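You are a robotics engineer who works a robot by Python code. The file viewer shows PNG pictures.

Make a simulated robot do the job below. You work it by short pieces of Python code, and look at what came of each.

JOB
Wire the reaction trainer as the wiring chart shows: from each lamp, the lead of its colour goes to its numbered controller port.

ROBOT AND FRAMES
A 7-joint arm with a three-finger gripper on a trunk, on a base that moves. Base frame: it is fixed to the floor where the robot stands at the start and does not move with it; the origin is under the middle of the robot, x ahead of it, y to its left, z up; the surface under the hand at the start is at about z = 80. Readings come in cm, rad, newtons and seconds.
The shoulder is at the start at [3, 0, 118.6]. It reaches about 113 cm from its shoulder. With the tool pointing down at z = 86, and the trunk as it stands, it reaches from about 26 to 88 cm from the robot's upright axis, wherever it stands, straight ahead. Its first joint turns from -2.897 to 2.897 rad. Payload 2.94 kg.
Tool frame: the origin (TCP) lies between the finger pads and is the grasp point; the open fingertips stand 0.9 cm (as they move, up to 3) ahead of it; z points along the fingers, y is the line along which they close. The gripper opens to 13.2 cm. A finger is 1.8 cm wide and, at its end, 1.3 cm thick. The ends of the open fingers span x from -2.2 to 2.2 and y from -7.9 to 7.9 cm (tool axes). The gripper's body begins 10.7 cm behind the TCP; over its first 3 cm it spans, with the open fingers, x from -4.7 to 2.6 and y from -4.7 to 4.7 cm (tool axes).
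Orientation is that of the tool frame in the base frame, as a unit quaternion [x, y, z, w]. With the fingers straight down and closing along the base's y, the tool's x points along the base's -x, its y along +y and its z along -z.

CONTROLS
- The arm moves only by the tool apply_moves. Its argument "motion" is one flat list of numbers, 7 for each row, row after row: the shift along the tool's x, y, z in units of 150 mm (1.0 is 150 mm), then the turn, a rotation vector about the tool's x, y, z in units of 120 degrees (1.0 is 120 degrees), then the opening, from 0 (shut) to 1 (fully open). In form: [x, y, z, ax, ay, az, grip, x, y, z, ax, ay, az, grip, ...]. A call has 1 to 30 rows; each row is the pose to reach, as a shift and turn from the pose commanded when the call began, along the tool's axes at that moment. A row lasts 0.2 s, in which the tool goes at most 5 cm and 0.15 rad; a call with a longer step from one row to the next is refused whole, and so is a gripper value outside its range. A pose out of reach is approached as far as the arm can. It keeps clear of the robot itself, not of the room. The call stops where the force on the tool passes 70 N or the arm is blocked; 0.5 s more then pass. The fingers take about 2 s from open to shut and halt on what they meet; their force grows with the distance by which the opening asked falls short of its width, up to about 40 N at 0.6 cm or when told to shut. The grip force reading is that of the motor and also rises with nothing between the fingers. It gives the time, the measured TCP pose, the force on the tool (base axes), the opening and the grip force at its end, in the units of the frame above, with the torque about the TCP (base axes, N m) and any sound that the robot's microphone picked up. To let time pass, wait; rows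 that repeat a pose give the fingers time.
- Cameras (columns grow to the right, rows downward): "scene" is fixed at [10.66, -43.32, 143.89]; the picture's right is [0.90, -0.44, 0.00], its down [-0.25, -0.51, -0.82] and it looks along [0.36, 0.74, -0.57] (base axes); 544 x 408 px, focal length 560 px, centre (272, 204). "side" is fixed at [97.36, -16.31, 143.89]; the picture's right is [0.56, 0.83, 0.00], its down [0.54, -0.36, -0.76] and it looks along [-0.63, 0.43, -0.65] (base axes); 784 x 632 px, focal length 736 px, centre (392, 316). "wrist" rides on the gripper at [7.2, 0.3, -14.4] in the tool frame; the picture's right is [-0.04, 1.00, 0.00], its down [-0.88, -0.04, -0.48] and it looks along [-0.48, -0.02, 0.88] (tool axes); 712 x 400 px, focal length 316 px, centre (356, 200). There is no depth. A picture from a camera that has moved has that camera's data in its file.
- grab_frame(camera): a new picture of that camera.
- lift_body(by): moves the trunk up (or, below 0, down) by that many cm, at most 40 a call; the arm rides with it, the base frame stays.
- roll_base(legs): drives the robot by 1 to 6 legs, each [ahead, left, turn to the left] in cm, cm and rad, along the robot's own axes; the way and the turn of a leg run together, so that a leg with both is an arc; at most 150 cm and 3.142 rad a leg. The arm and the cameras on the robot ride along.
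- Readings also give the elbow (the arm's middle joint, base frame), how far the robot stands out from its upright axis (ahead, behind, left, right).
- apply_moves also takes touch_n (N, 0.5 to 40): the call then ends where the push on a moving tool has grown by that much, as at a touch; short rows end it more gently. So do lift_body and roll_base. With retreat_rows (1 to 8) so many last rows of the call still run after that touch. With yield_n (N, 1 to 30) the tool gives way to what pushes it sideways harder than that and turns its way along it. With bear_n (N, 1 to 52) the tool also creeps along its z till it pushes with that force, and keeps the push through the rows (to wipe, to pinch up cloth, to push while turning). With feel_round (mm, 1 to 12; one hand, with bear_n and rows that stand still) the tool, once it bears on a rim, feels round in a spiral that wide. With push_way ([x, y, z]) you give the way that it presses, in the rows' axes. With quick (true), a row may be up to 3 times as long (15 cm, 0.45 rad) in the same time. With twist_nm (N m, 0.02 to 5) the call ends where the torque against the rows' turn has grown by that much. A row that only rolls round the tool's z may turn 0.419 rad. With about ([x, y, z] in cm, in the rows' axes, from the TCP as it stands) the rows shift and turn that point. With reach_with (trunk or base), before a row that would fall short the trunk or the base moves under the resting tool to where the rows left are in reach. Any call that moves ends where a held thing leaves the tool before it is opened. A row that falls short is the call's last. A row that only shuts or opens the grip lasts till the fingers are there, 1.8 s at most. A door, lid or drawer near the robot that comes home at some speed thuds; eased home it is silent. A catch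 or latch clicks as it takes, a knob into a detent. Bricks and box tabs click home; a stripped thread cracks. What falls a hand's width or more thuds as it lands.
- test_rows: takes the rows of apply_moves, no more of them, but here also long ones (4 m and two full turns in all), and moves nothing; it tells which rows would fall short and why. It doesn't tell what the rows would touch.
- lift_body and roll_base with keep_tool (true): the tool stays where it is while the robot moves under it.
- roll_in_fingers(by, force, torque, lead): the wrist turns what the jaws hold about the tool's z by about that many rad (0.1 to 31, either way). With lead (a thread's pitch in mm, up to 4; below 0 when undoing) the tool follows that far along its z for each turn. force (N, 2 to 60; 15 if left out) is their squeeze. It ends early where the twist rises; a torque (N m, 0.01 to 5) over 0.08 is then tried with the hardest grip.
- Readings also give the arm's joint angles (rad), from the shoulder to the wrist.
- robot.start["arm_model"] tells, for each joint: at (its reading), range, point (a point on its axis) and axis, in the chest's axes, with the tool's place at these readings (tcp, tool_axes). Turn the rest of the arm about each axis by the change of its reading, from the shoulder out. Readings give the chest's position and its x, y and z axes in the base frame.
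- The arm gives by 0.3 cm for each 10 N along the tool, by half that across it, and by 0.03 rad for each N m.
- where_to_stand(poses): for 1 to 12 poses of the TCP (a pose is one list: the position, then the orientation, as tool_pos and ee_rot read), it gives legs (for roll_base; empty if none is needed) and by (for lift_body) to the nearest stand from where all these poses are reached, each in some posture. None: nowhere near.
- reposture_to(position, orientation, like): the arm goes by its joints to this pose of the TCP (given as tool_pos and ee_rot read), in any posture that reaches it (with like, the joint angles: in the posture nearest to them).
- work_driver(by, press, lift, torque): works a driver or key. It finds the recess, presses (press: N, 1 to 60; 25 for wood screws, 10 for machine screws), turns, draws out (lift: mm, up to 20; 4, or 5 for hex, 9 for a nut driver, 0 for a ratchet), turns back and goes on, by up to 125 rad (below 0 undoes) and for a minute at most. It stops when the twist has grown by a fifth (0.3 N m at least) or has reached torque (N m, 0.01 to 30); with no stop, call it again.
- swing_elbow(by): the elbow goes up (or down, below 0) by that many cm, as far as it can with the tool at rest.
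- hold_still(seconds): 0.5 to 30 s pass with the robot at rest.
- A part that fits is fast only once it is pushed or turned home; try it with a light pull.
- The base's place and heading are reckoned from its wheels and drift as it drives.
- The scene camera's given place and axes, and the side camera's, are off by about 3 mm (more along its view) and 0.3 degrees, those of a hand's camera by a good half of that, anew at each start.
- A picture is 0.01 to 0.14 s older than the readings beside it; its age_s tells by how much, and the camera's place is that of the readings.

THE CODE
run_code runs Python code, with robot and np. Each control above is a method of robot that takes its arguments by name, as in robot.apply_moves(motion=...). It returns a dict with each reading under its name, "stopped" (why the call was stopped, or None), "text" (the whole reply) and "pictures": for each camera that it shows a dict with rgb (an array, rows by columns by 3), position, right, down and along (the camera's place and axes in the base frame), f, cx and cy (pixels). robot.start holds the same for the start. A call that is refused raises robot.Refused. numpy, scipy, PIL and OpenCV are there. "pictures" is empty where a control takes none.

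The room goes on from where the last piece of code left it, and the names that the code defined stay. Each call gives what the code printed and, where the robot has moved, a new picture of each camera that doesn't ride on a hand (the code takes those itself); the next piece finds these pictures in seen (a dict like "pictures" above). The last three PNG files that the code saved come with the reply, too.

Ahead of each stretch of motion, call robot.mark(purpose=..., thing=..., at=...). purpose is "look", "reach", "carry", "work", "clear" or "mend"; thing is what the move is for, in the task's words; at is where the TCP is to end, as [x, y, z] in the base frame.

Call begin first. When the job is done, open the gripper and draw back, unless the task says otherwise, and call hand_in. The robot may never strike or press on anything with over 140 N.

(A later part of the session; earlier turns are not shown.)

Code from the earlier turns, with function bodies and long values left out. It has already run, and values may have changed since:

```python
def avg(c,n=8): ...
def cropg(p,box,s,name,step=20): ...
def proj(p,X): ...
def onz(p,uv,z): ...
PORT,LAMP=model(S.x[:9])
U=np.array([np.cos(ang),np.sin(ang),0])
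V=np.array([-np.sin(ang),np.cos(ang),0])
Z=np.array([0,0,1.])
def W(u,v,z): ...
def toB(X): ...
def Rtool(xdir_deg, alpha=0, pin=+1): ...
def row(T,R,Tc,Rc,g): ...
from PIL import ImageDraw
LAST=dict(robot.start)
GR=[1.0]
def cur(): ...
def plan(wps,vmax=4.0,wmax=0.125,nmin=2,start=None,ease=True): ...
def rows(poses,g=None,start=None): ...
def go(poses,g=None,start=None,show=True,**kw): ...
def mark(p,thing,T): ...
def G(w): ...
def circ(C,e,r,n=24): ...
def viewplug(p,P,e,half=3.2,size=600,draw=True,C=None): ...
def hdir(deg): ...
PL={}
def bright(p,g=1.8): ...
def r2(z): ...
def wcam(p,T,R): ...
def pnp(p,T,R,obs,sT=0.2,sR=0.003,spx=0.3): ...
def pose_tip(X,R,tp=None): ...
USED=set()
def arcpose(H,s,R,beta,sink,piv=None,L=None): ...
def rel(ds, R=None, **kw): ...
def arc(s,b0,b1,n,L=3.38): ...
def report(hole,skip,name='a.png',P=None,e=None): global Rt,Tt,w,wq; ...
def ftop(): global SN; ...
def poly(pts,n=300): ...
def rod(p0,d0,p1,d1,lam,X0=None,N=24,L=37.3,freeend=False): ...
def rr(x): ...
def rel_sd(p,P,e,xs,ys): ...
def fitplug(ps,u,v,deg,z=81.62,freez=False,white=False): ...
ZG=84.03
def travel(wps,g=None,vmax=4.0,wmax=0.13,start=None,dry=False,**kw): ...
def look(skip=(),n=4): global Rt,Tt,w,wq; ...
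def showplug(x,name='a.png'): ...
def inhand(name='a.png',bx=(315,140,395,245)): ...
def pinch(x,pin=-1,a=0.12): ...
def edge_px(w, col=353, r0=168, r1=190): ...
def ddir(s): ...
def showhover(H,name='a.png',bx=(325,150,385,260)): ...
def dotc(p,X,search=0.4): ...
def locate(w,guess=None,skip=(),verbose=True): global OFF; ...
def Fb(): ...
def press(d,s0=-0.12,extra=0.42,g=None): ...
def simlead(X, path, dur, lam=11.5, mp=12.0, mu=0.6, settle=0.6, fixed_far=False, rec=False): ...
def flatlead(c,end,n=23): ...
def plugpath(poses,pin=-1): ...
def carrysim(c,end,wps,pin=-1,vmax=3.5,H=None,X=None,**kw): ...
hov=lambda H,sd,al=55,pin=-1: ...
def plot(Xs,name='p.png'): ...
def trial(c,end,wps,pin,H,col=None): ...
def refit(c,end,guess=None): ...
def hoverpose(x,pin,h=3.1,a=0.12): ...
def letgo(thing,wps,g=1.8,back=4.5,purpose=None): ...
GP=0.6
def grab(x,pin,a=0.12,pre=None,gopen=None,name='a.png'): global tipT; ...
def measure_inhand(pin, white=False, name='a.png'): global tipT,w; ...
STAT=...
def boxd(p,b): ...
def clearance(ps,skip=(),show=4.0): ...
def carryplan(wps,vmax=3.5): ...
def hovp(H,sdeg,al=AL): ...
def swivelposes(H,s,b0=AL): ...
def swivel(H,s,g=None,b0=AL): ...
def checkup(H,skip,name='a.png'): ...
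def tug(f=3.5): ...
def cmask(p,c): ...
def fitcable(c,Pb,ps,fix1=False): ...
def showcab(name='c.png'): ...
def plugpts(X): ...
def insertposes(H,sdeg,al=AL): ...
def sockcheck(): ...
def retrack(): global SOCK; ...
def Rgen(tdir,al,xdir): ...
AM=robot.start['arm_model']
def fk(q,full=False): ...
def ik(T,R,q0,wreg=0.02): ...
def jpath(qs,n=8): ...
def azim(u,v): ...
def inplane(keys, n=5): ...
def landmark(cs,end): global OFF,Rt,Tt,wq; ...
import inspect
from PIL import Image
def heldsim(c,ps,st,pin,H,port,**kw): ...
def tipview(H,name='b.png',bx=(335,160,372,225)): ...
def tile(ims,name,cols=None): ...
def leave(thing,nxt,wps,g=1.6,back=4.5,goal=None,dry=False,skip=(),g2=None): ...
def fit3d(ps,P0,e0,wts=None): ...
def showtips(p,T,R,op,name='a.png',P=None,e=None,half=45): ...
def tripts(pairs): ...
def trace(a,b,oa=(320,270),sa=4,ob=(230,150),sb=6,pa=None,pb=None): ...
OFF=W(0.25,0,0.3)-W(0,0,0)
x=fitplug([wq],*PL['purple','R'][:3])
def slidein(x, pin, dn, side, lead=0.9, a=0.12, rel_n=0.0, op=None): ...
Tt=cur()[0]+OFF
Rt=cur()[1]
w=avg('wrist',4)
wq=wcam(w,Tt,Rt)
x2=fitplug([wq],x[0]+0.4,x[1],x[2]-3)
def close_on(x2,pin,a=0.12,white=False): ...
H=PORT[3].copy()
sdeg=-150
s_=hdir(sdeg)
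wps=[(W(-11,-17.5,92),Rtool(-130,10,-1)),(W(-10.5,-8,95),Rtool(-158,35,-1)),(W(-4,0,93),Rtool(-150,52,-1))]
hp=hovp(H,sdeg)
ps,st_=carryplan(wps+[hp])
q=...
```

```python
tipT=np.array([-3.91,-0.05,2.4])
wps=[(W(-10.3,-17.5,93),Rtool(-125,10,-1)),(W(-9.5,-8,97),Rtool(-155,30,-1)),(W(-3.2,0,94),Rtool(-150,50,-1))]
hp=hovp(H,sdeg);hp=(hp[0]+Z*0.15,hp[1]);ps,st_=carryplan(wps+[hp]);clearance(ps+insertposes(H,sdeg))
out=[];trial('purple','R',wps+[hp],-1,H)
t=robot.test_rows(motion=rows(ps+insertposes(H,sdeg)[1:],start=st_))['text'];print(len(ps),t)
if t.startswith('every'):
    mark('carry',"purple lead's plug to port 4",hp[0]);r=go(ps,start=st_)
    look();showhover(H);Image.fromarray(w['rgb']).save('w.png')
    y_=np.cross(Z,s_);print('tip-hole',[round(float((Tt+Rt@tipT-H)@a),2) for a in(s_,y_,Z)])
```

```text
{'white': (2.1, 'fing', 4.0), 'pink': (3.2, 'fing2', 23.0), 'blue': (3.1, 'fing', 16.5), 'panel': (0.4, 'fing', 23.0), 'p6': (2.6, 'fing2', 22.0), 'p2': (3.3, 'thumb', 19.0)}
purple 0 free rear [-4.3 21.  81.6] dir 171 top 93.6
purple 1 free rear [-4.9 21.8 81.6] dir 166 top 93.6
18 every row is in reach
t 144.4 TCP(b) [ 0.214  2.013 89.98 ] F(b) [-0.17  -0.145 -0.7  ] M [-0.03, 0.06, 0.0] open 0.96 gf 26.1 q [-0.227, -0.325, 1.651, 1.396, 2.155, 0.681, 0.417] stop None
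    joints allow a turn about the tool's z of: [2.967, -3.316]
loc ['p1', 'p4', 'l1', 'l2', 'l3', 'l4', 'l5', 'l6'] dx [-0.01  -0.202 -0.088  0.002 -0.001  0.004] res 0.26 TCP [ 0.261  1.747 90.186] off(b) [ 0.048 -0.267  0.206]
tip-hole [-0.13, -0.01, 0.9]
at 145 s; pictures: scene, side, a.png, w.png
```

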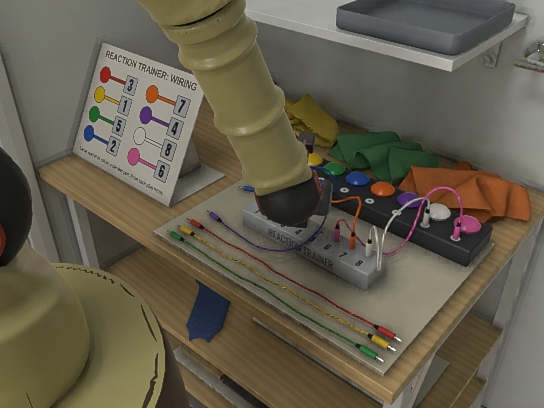

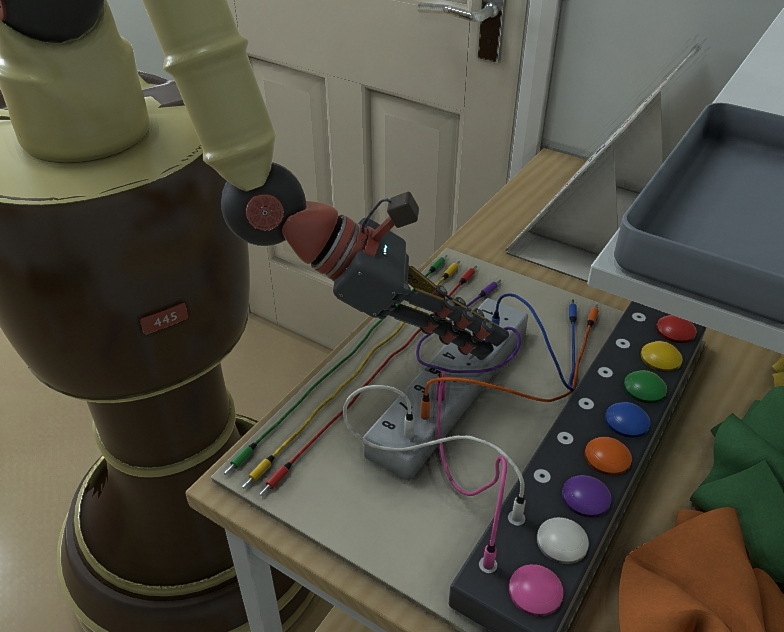

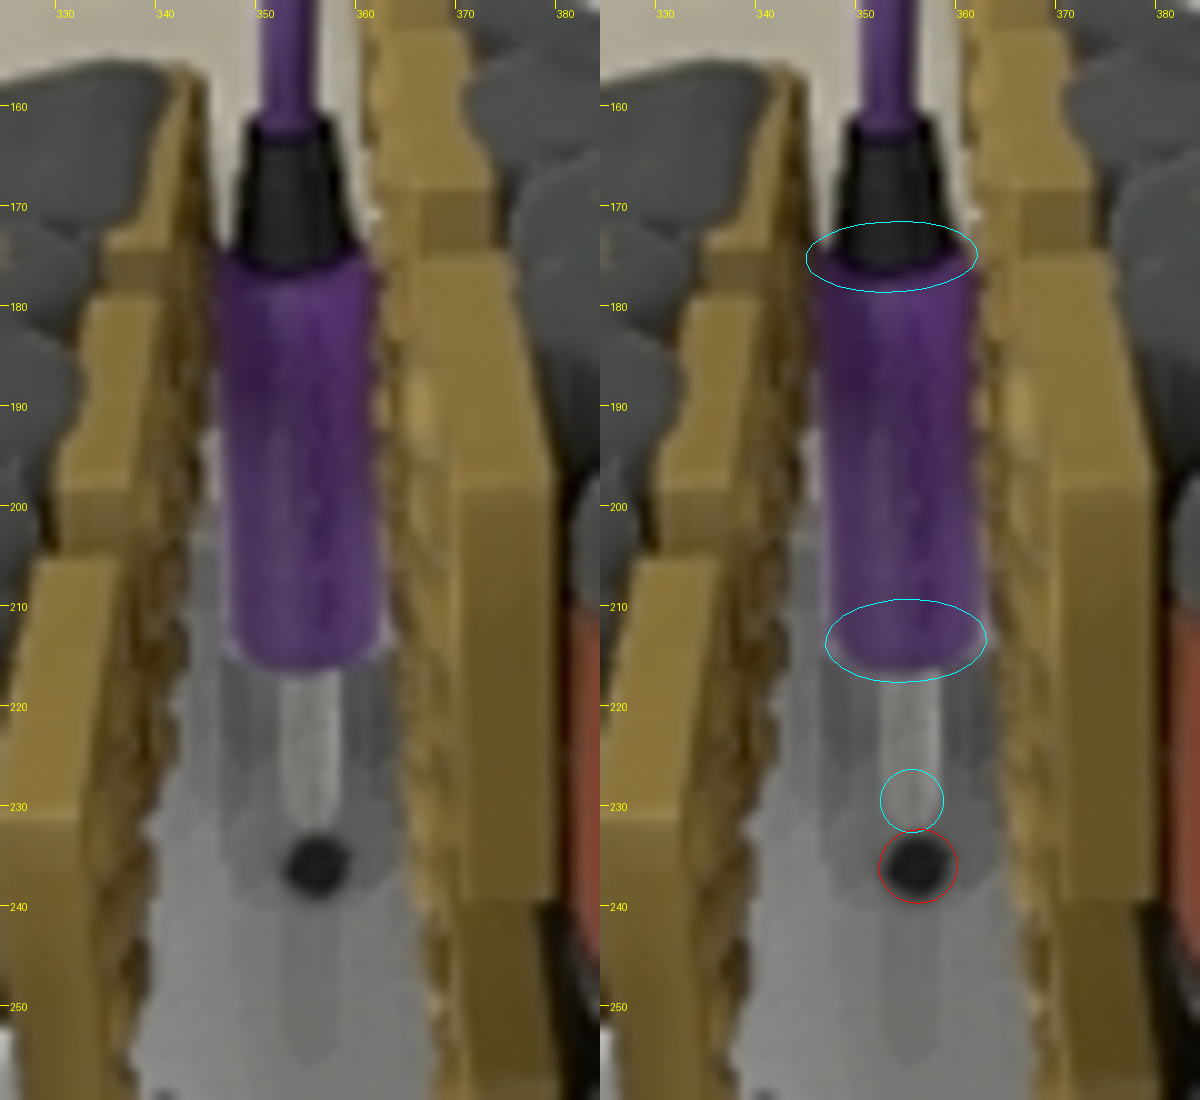

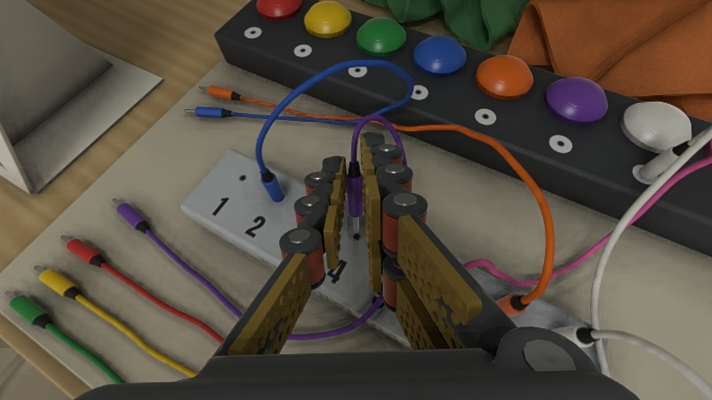

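```python
def seat(H,s):
    global SW
    sg=np.sign(tipT[0]);tip0=Tt+Rt@tipT;dd=s*np.cos(np.radians(72))-Z*np.sin(np.radians(72))
    tips=[(tip0+H-dd*0.45)/2,H-dd*0.4,H-dd*0.15,H+dd*0.08,H+dd*0.2-s*0.0]
    r=go([pose_tip(t,Rt) for t in tips],start=(Tt,Rt),touch_n=8)
    return r
def seatview(H,skip,name='a.png'):
    look(skip=skip);sg=np.sign(tipT[0]);y_=np.cross(Z,s_);print('tip-hole',[round(float((Tt+Rt@tipT-H)@a),2) for a in(s_,y_,Z)])
    c=proj(wq,H);bx=(int(c[0])-16,int(c[1])-22,int(c[0])+16,int(c[1])+14);w8=avg('wrist',8);im=cropg(bright(w8,1.5),bx,22,None,10);im2=im.copy();dd=ImageDraw.Draw(im2)
    q=[tuple(a) for a in (proj(wq,circ(H,Z,0.22))+.5-np.array(bx[:2]))*22];dd.line(q+q[:1],fill='red');tile([im,im2],name)
mark('work',"purple lead's plug into port 4",insertposes(H,sdeg)[-1][0])
r=seat(H,s_);seatview(H,['p4'])
```

```text
t 146.0 TCP(b) [ 0.232  2.006 88.96 ] F(b) [-0.931 -0.15   2.1  ] M [-0.09, 0.11, -0.02] open 1.01 gf 26.0 q [-0.223, -0.302, 1.672, 1.368, 2.169, 0.695, 0.394] stop None
    joints allow a turn about the tool's z of: [2.967, -3.316]
loc ['p1', 'l1', 'l2', 'l3', 'l4', 'l5', 'l6'] dx [-0.023 -0.063 -0.016  0.003 -0.001  0.004] res 0.3 TCP [ 0.234  1.69  89.15 ] off(b) [ 0.002 -0.316  0.19 ]
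tip-hole [-0.09, 0.03, -0.14]
at 146 s; pictures: scene, side, a.png
```

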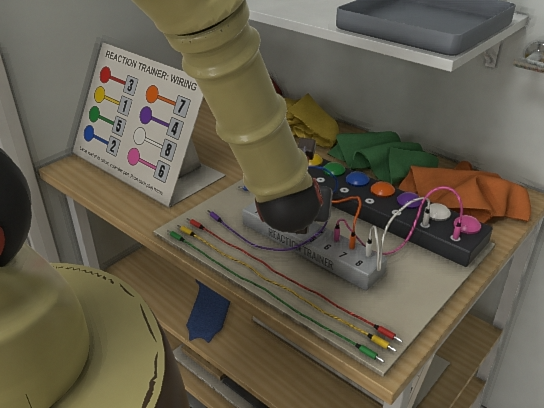

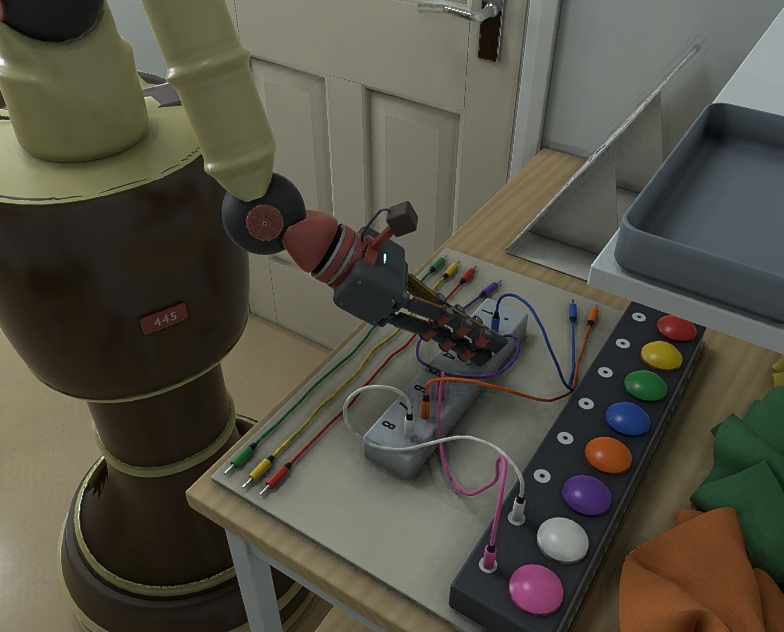

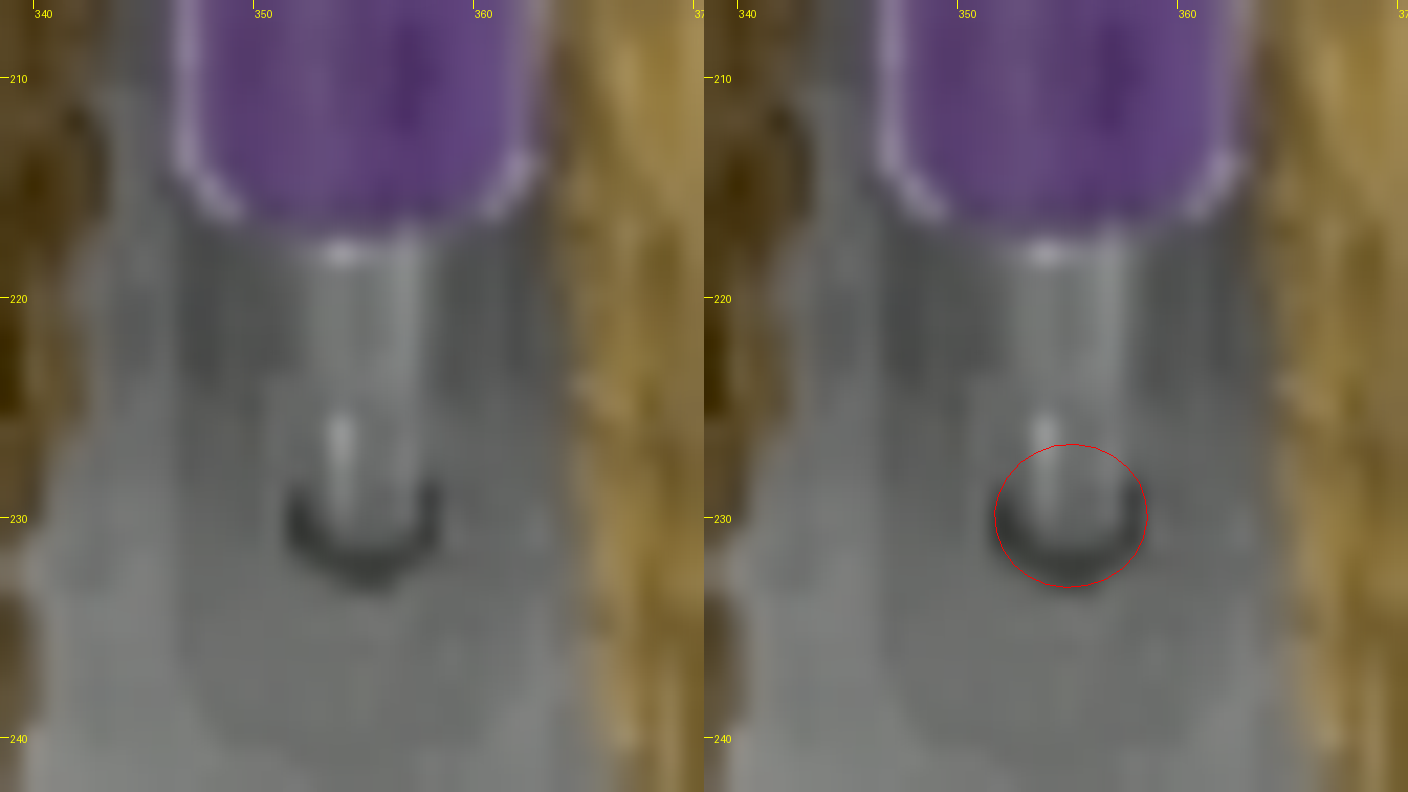

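```python
def pivot(H,s,b0=55,bend=89):
    sg=np.sign(tipT[0]);piv=np.array([0.5*sg,-0.03,tipT[2]]);L=abs(tipT[0])-0.5;y_=np.cross(Z,s);ps=[]
    for b in np.r_[b0+1.5,np.linspace(b0,bend,8)[1:]]:
        r_=L-np.interp(b,[55,64,72,80,88],[0.3,0.39,0.47,0.57,0.72]);a=np.radians(b)
        ps.append((H+r_*(-s*np.cos(a)+Z*np.sin(a))-Rt@piv,Rt))
    F=Fb();Fw=U*F[0]+V*F[1]+Z*F[2]
    return go(ps,start=(Tt-Fw*0.022+s*0.06,Rt),touch_n=25)
r=pivot(H,s_);d=checkup(H,['p4'])
```

```text
t 148.1 TCP(b) [-1.414  1.061 89.13 ] F(b) [0.716 3.497 2.5  ] M [0.25, 0.01, 0.02] open 1.01 gf 26.6 q [-0.187, -0.332, 1.677, 1.415, 2.145, 0.721, 0.382] stop None
    joints allow a turn about the tool's z of: [2.967, -3.316]
loc ['p1', 'l1', 'l2', 'l3', 'l4', 'l5', 'l6'] dx [ 0.108  0.037 -0.042  0.003 -0.001  0.003] res 0.27 TCP [-1.299  0.738 89.278] off(b) [ 0.115 -0.324  0.148]
pivot-hole s,y,z -0.24 0.08 2.8 home z 2.03
at 148 s; pictures: scene, side, a.png
```

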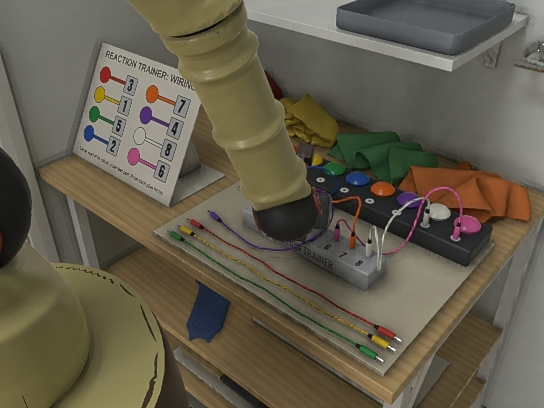

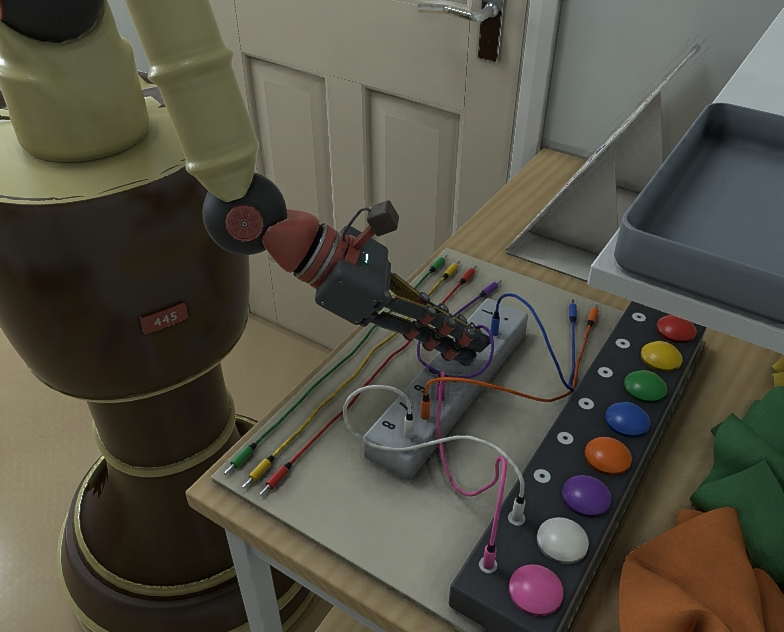

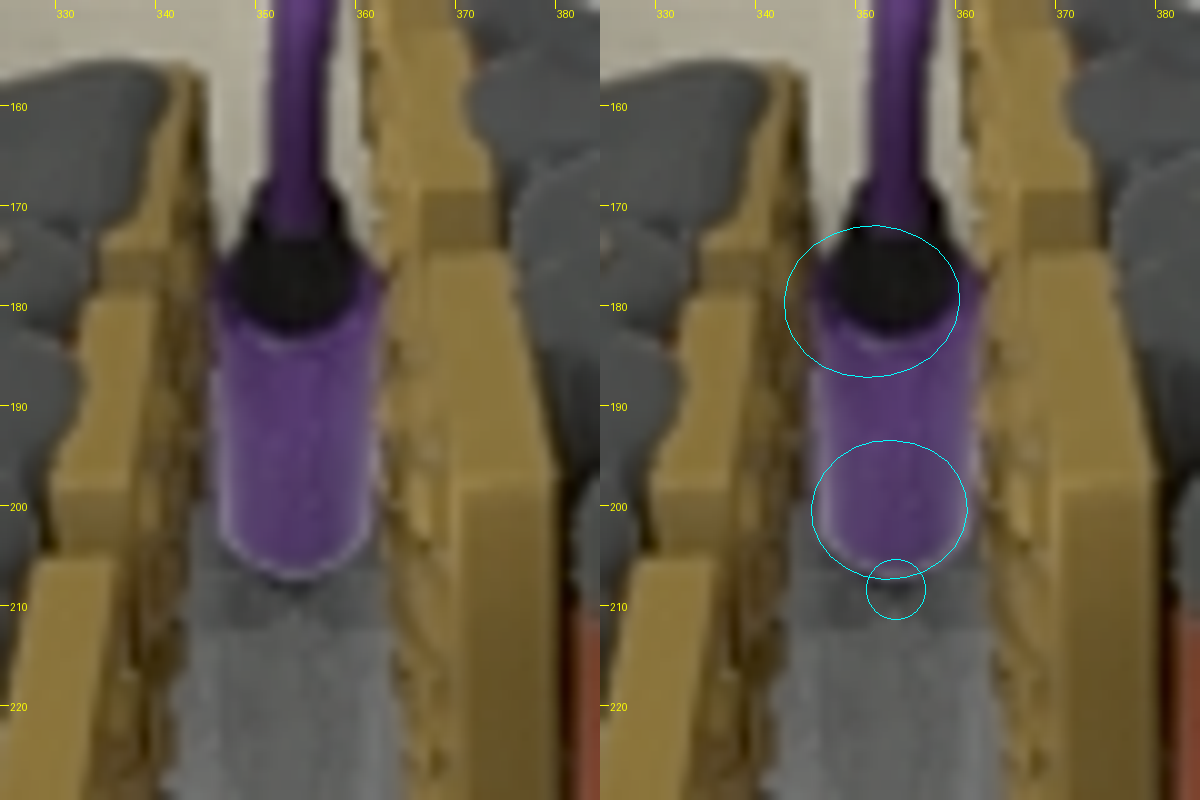

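```python
def tug(f=3.0):
    F=Fb()[2];up=0.042*F+0.035*f
    r=rel([Z*up*a for a in (0.45,0.8,0.95,1,1,1)]);F=Fb()[2];print('pull',F)
    if F>-1.5:
        up=0.04*(F+f);r=rel([Z*up*a for a in (0.7,1,1,1)]);F=Fb()[2];print('pull',F)
    return F
ok=press(d,s0=-0.15)
if ok: tug(2.5)
```

```text
lat 0.059589244257437717 -0.10888467685584503 dz 1.05451499174363
t 150.1 TCP(b) [-1.531  1.067 88.28 ] F(b) [0.078 0.184 8.9  ] M [0.07, -0.13, 0.01] open 0.96 gf 26.3 q [-0.188, -0.309, 1.681, 1.405, 2.171, 0.731, 0.353] stop None
    mean force: [0.49, 0.15, 9.25]
    joints allow a turn about the tool's z of: [2.967, -3.316]
    heard: snap
t 151.4 TCP(b) [-1.514  1.082 88.29 ] F(b) [ 3.143 -0.783 -2.4  ] M [-0.02, -0.13, 0.0] open 0.96 gf 26.6 q [-0.192, -0.316, 1.677, 1.415, 2.173, 0.723, 0.353] stop None
    mean force: [3.45, 1.13, -1.49]
    joints allow a turn about the tool's z of: [2.967, -3.316]
pull -1.49
t 152.3 TCP(b) [-1.52   1.095 88.29 ] F(b) [ 3.652 -0.347 -1.9  ] M [-0.01, -0.13, -0.03] open 0.96 gf 26.9 q [-0.192, -0.316, 1.677, 1.415, 2.173, 0.723, 0.353] stop None
    mean force: [3.67, 0.84, -1.43]
    joints allow a turn about the tool's z of: [2.967, -3.316]
pull -1.43
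at 152 s; pictures: scene, side
```

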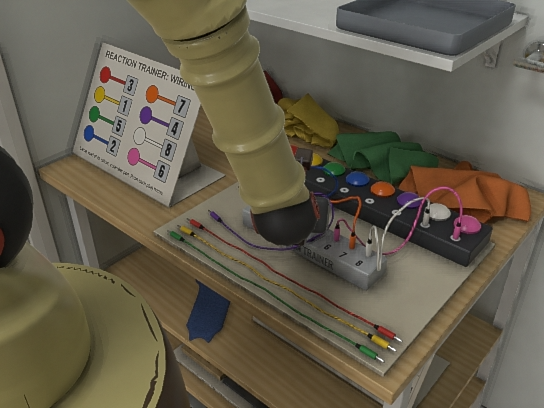

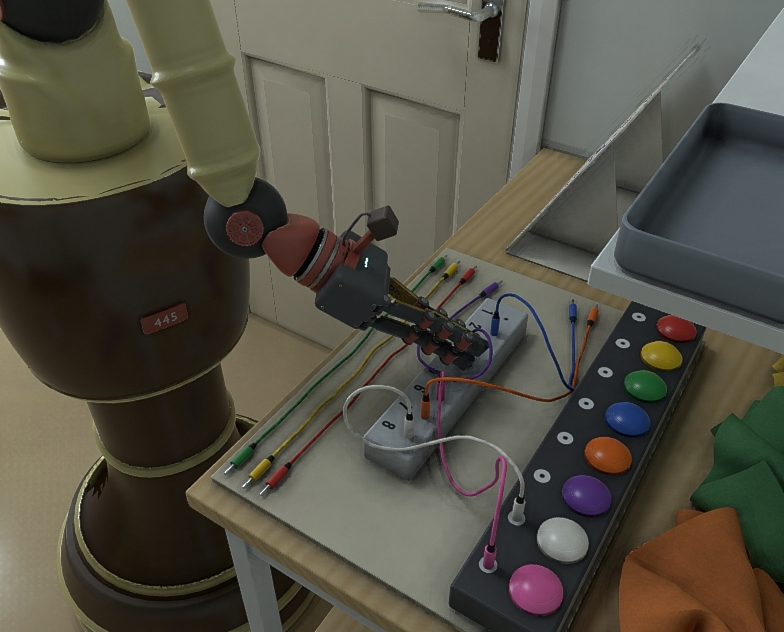

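```python
USED.add('p4');ftop();retrack();STAT['p4']=plugpts(PORT[3])
p=SN['side'];a=onz(p,(486.5,291.3),81.62);b=onz(p,(496,283.5),81.62);g=toB(a);dg=toB(b)-g;print(g,np.degrees(np.arctan2(dg[1],dg[0])))
x=refit('purple','L',(g[0],g[1],np.degrees(np.arctan2(dg[1],dg[0]))));refit('red','L')
tile([viewplug(bright(SN[c],1.3),W(x[0],x[1],81.62),hdir(x[2]),half=6,size=800) for c in('side','scene')],'a.png')
def jshow(ps,k=2):
    q=np.array(LAST['joint angles'])
    for i,(T,R) in enumerate(ps):
        o=ik(T,R,q);q=o[0] if isinstance(o,tuple) else o
        if i%k==0 or i==len(ps)-1: print(toB(T).round(1),np.round(q,2))
hv=hoverpose(x,-1);xd=x[2]-180
wps=[(W(-7,4,95),Rgen(-140,30,-20)),(W(-7.5,13,93),Rgen(-130,8,xd+25)),hv]
leave("purple lead's plug","purple lead's free plug",wps,g=1.55,dry=True,skip=('p4',))
rest,R=cur();jshow(plan([(rest-R[:,2]*4.5,R)]+wps,4.0,0.13))
```

```text
p 2 shift [-0.05 -0.08] turn deg -0.04 res 0.074
l 6 shift [-0. -0.] turn deg -0.01 res 0.002
[-6.085 18.3   81.62 ] 82.51611337485795
purple L [-6.316 17.63  78.348 81.62 ]
red L [-10.037  18.719  90.73   81.62 ]
{'panel': (2.0, 'thumb', 17.5)}
26 would fall short: row 18, 19, 20, 21, 22, 23, 24, 25, 26 (row 18: joint 7 at its end (1 is at the shoulder); short by 0.4 cm and 0.035 rad; another posture of the arm reaches the last pose; with reach_with the robot looks for a place from which the rows are in reach)
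[-2.4  0.5 89. ] [-0.17 -0.33  1.66  1.45  2.15  0.73  0.36]
[-5.4 -0.4 91.7] [-0.15 -0.42  1.55  1.64  2.1   0.68  0.48]
[-6.3  0.6 93.2] [-0.22 -0.39  1.37  1.77  2.08  0.54  0.78]
[-6.6  1.8 94.3] [-0.28 -0.26  1.13  1.88  1.99  0.43  1.13]
[-6.8  3.2 94.9] [-0.33 -0.06  0.83  2.    1.83  0.36  1.54]
[-7.2  4.7 95. ] [-0.39  0.1   0.57  2.11  1.7   0.3   1.94]
[-7.5  6.7 94.8] [-0.49  0.26  0.31  2.24  1.62  0.19  2.35]
[-7.7  8.9 94.3] [-0.58  0.55 -0.18  2.45  1.27  0.12  3.  ]
[-7.7 11.3 93.6] [-0.65  0.6  -0.18  2.45  1.57  0.08  3.  ]
[-7.4 13.7 92.6] [-0.73  0.66 -0.18  2.43  1.88  0.03  3.  ]
[-6.7 16.2 89.2] [-0.82  0.74 -0.18  2.23  2.86 -0.3   2.34]
[-6.3 17.5 87.1] [-0.84  0.8  -0.18  2.17  2.86 -0.33  2.48]
at 152 s; pictures: scene, side, a.png
```

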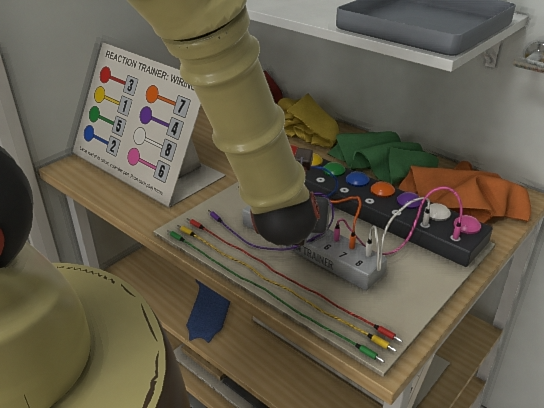

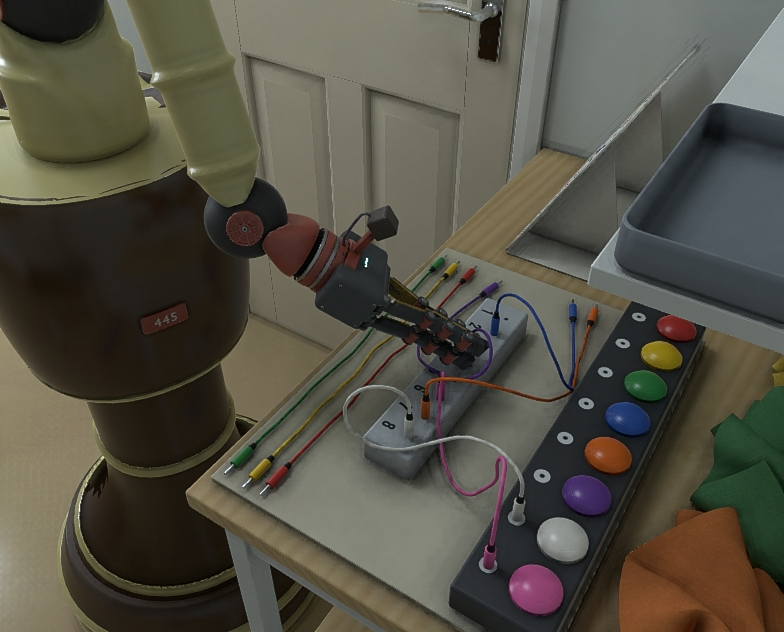

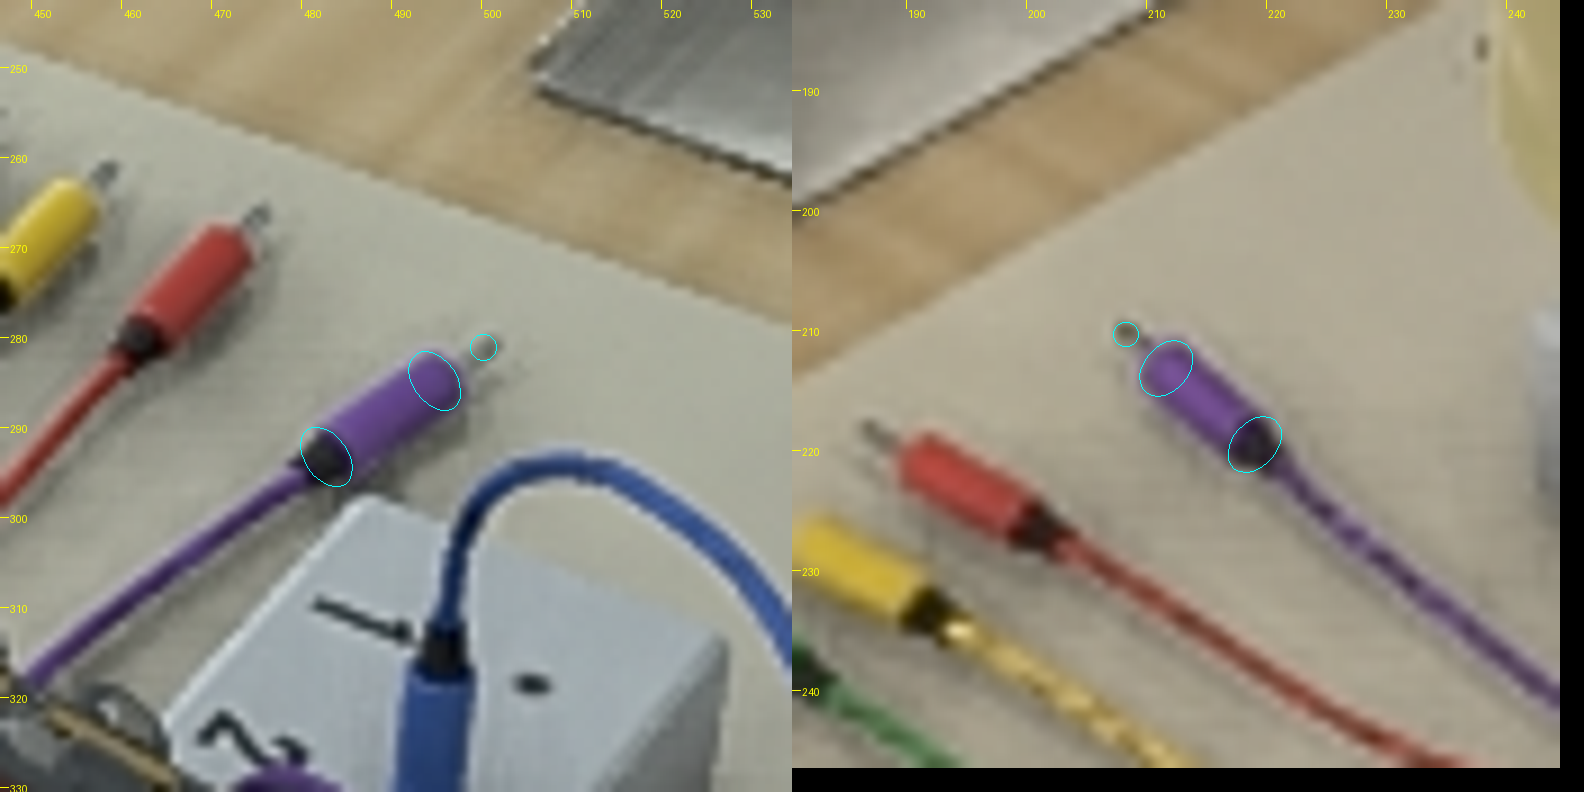

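```python
print([np.round(j['range'],2).tolist() for j in AM['joints']] if 'joints' in AM else AM.keys())
def leave(thing,nxt,wps,g=1.6,back=4.5,goal=None,dry=False,skip=(),g2=None,wmax=0.133,k=7):
    rest,R=cur();rest=rest+OFF;F=Fb();T=rest-Z*0.03*F[2]-(U*F[0]+V*F[1])*0.015
    ps=[(rest,R)]*3+plan([(rest-R[:,2]*back,R)]+wps,4.0,wmax,start=(rest,R));clearance(ps[6:],skip)
    idx=np.unique(np.linspace(0,len(ps)-1,min(30,len(ps))).round().astype(int))
    t=robot.test_rows(motion=rows([ps[i] for i in idx],G(g),(T,R)))['text'];print(len(ps),t)
    if dry or not t.startswith('every') or len(ps)-k>30: return ps
    mark('clear',thing,ps[k-1][0]);go(ps[:k],G(g),start=(T,R),show=False)
    mark('reach',nxt,goal if goal is not None else ps[-1][0]-Z*3.1);go(ps[k:],G(g2 or g),start=ps[k-1]);return ps
xd=x[2]+180
wps=[(W(-6,2,94.5),Rgen(-135,32,75)),(W(-6.3,7,95),Rgen(-120,12,140)),(W(-6.5,13,93),Rgen(-120,2,205)),(hv[0]+Z*1.5-hdir(x[2])*0.5,Rgen(-120,0,xd-10)),hv]
ps=leave("purple lead's plug","purple lead's free plug",wps,g=1.55,dry=True,skip=('p4',),wmax=0.135);jshow(ps[3:],3)
```

```text
dict_keys(['at', 'range', 'point', 'axis', 'slides', 'tcp', 'tool_axes'])
{'panel': (2.0, 'thumb', 28.0)}
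37 would fall short: row 24, 25, 26, 27, 28, 29, 30 (row 24: joint 3, 5 at its end (1 is at the shoulder); short by 0.9 cm and 2.897 rad; another posture of the arm reaches the last pose; with reach_with the robot looks for a place from which the rows are in reach)
[-2.3  0.2 89.1] [-0.16 -0.33  1.66  1.45  2.13  0.73  0.37]
[-5.5 -0.3 92.6] [-0.12 -0.4   1.49  1.62  1.84  0.65  0.4 ]
[-5.9  1.2 94.2] [-0.21 -0.31  1.26  1.68  1.45  0.52  0.49]
[-6.1  2.8 94.7] [-0.29 -0.19  1.08  1.72  1.09  0.47  0.54]
[-6.3  4.5 94.9] [-0.37 -0.11  0.98  1.71  0.78  0.48  0.52]
[-6.3  6.2 95. ] [-0.46 -0.05  0.91  1.69  0.48  0.5   0.51]
[-6.4  8.1 94.9] [-0.54 -0.01  0.88  1.65  0.29  0.54  0.37]
[-6.4 10.2 94.3] [-0.61  0.02  0.88  1.61  0.19  0.58  0.14]
[-6.5 12.3 93.3] [-0.68  0.06  0.88  1.57  0.08  0.6  -0.09]
[-6.5 14.6 91.9] [-0.74  0.11  0.88  1.53  0.03  0.6  -0.39]
[-6.5 16.7 89.3] [-0.78  0.18  0.89  1.49  0.01  0.59 -0.73]
[-6.3 17.5 87.1] [-0.8   0.22  0.9   1.46 -0.    0.56 -0.97]
at 152 s; pictures: scene, side
```

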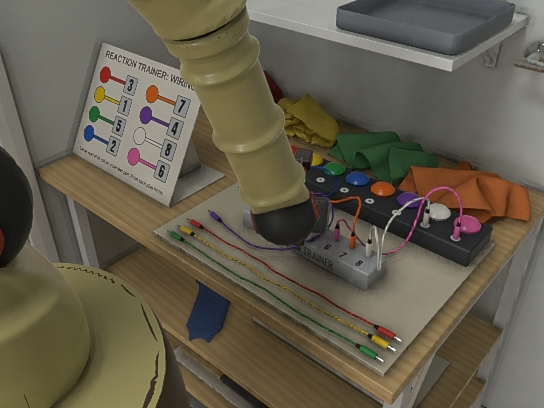

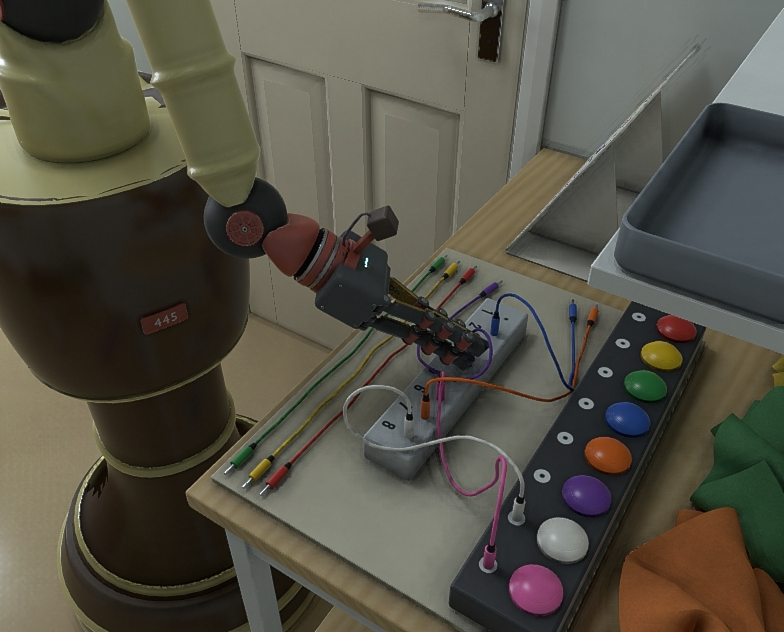

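```python
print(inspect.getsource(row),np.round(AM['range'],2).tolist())
def rows(poses,g=None,start=None):
    T,R=start or cur();m=[];pv=np.zeros(3)
    for i,(t,r) in enumerate(poses):
        gi=GR[0] if g is None else (g[i] if isinstance(g,(list,np.ndarray)) else g)
        a=np.array(row(t,r,T,R,gi),float);v=a[3:6];n=np.linalg.norm(v)
        if n>1e-6:
            v2=v*(n-3.0)/n
            if np.linalg.norm(v2-pv)<np.linalg.norm(v-pv): a[3:6]=v2
        pv=a[3:6].copy();m+=[float(b) for b in a]
    return m
ps=leave("purple lead's plug","purple lead's free plug",wps,g=1.55,dry=True,skip=('p4',),wmax=0.135)
m=np.array(rows(ps[7:],start=ps[6])).reshape(-1,7);print(np.linalg.norm(np.diff(m[:,3:6],axis=0),axis=1)*2.094)
```

```text
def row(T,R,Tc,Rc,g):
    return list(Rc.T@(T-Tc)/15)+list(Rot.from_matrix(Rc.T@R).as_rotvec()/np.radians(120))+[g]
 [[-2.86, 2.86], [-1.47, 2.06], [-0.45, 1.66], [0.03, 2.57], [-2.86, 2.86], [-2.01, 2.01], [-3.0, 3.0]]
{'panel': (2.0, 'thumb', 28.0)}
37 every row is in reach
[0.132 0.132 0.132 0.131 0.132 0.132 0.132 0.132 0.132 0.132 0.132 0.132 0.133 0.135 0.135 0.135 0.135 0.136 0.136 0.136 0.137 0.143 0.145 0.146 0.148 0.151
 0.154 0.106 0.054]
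at 152 s; pictures: scene, side
```

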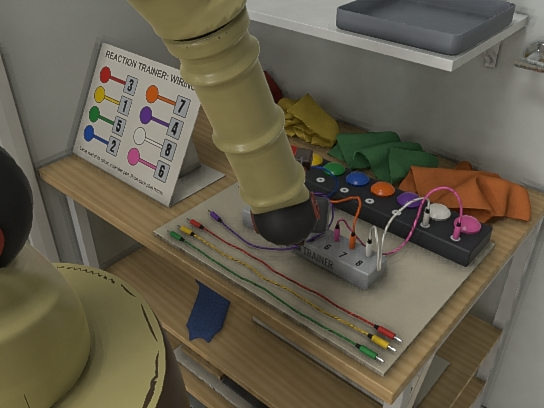

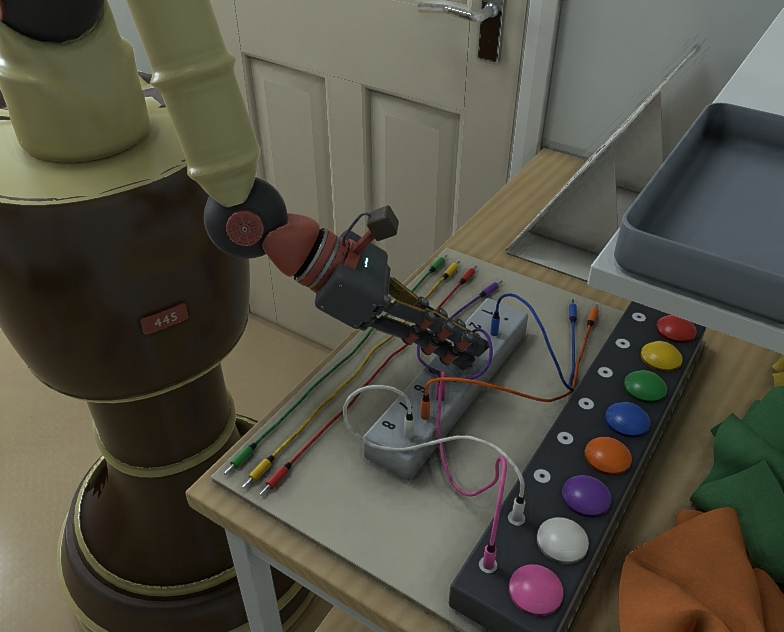

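```python
ps=leave("purple lead's plug","purple lead's free plug",wps,g=1.6,skip=('p4',),wmax=0.133,k=13,g2=1.8)
look(skip=['p1'] if False else ());ftop();retrack();refit('purple','L')
x=fitplug([wq],*PL['purple','L'][:3]);print(x);showplug(x);Image.fromarray(w['rgb']).save('w.png')
```

```text
{'panel': (2.0, 'thumb', 28.0)}
37 every row is in reach
t 161.7 TCP(b) [-6.627 18.086 87.07 ] F(b) [-0.446 -0.029  0.2  ] M [0.02, -0.03, -0.04] open 1.73 gf 0.0 q [-0.801, 0.227, 0.874, 1.489, 0.016, 0.553, -0.983] stop None
    joints allow a turn about the tool's z of: [3.84, -1.92]
loc ['p1', 'l1', 'l2'] dx [ 0.059 -0.09   0.12  -0.    -0.001  0.006] res 0.18 TCP [-6.492 17.657 87.338] off(b) [ 0.135 -0.429  0.268]
p 3 shift [-0.08 -0.03] turn deg -0.25 res 0.069
l 6 shift [-0. -0.] turn deg -0.01 res 0.004
purple L [-6.216 17.534 80.645 81.62 ]
[-6.302 17.631 78.402 81.62 ]
at 162 s; pictures: scene, side, a.png, w.png
```

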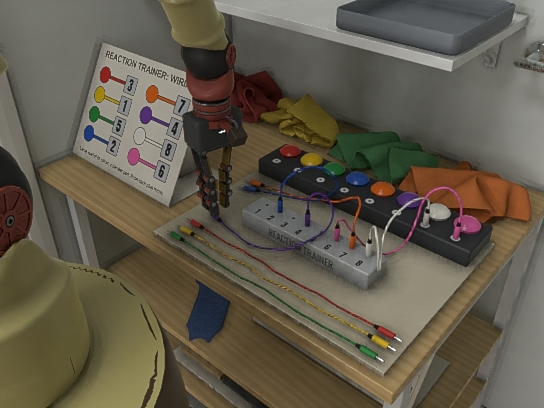

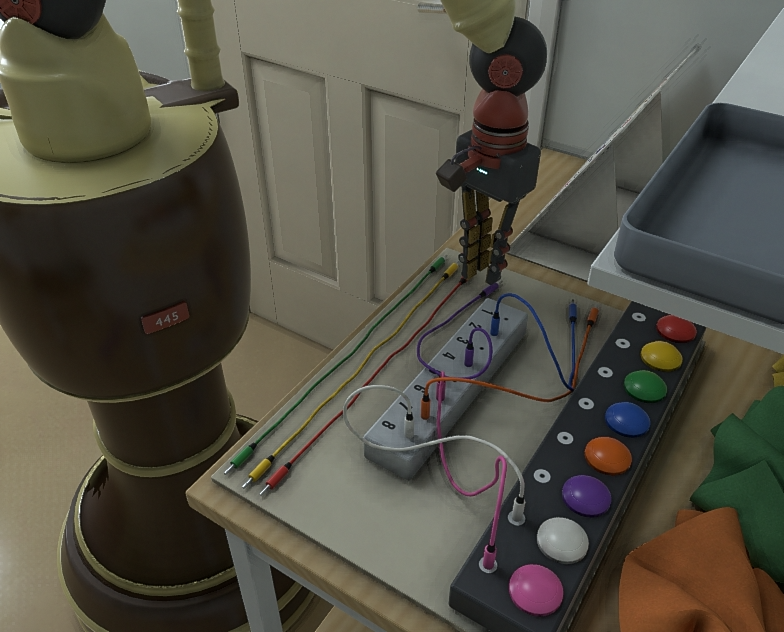

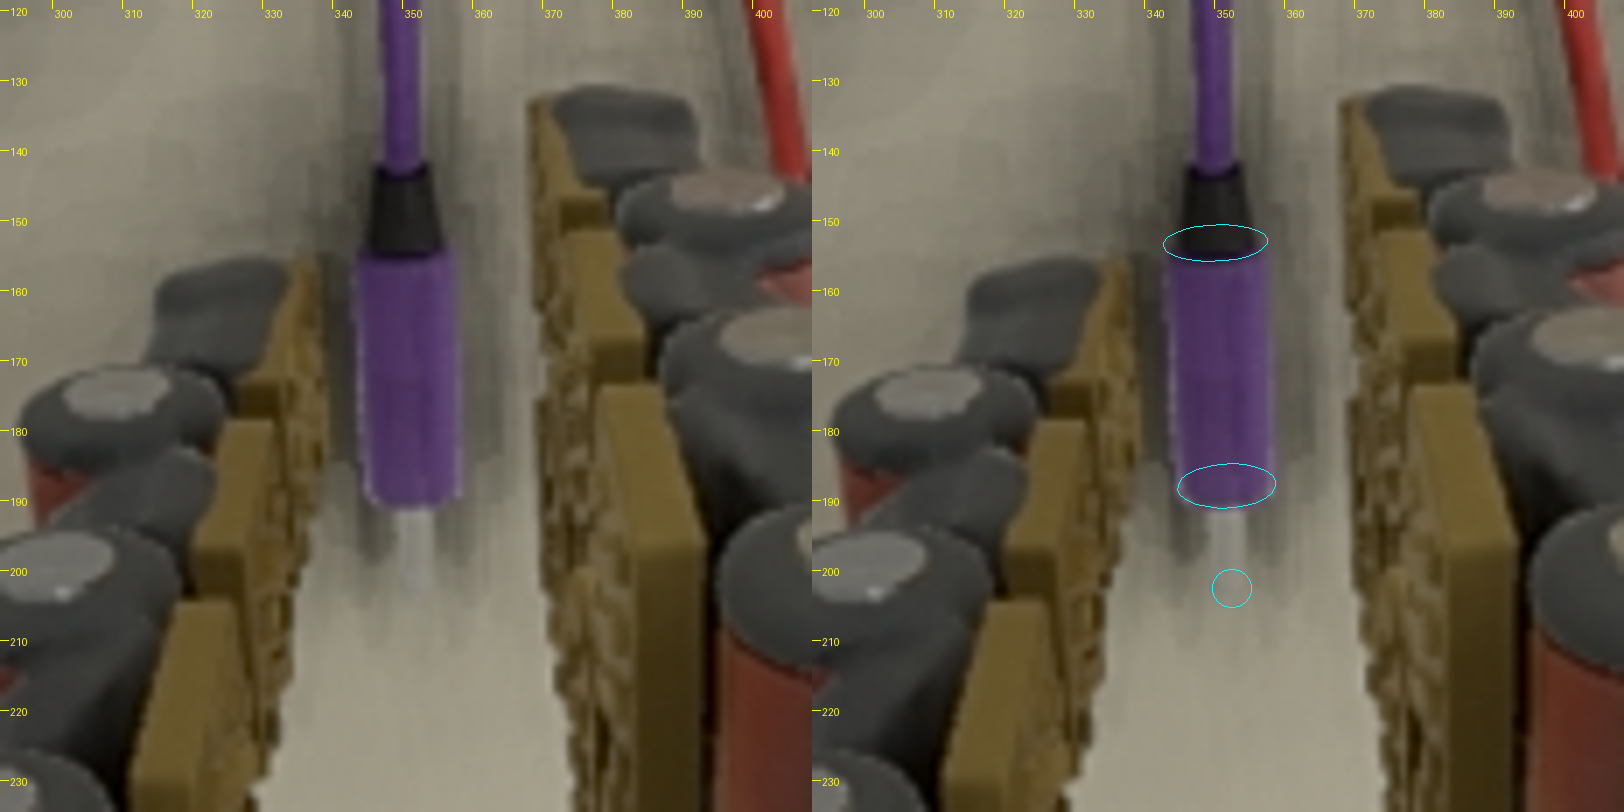

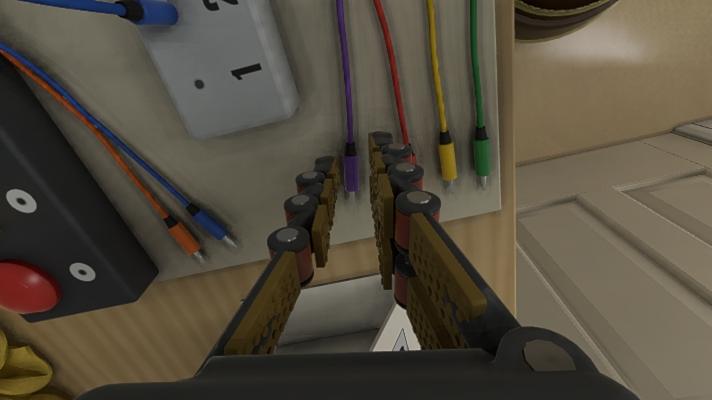

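```python
r=grab(x,-1,a=0.12);measure_inhand(-1)
H=LAMP[5].copy()
for sd in(100,110,120,135,150,160):
    print(sd,end=' ');clearance(insertposes(H,sd),show=3.0)
```

```text
t 164.3 TCP(b) [-6.324 17.774 83.72 ] F(b) [-0.014  0.223  1.2  ] M [0.0, 0.01, -0.03] open 0.98 gf 25.5 q [-0.798, 0.284, 0.897, 1.459, 0.007, 0.496, -0.969] stop None
    joints allow a turn about the tool's z of: [3.84, -1.92]
a 0.15467179605960774 tipT [-3.955 -0.06   2.4  ]
100 {'white': (0.6, 'fing', 0.0), 'pink': (1.9, 'fing', 0.0), 'blue': (-0.5, 'body', 5.0), 'orange': (1.9, 'pf1', 5.0), 'panel': (0.5, 'fing', 5.0), 'l7': (2.0, 'fing', 1.0)}
110 {'white': (0.8, 'fing', 0.0), 'pink': (2.6, 'fing', 0.5), 'blue': (-0.9, 'body', 5.0), 'orange': (1.2, 'pf1', 5.0), 'panel': (0.5, 'fing', 5.0), 'l7': (1.8, 'fing', 1.0)}
120 {'white': (1.3, 'fing', 0.0), 'blue': (-0.8, 'body', 5.0), 'orange': (0.6, 'pf1', 5.0), 'panel': (0.4, 'fing', 5.0), 'l7': (1.8, 'fing', 1.0)}
135 {'white': (2.2, 'fing2', 1.0), 'blue': (-0.9, 'body', 5.0), 'orange': (0.3, 'pf1', 5.0), 'panel': (0.4, 'fing', 5.0), 'l7': (2.2, 'fing', 1.0)}
150 {'white': (2.5, 'fing2', 0.0), 'pink': (2.2, 'body', 5.0), 'blue': (2.4, 'body', 1.0), 'orange': (0.5, 'pf1', 5.0), 'panel': (0.4, 'fing', 5.0), 'p6': (2.8, 'body', 5.0), 'l7': (2.7, 'fing', 0.0)}
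160 {'white': (2.2, 'pf1', 1.0), 'pink': (2.2, 'body', 5.0), 'orange': (0.6, 'pf1', 5.0), 'panel': (0.4, 'fing', 5.0), 'p6': (2.9, 'body', 5.0), 'p7': (2.8, 'body', 5.0)}
at 164 s; pictures: scene, side, a.png
```

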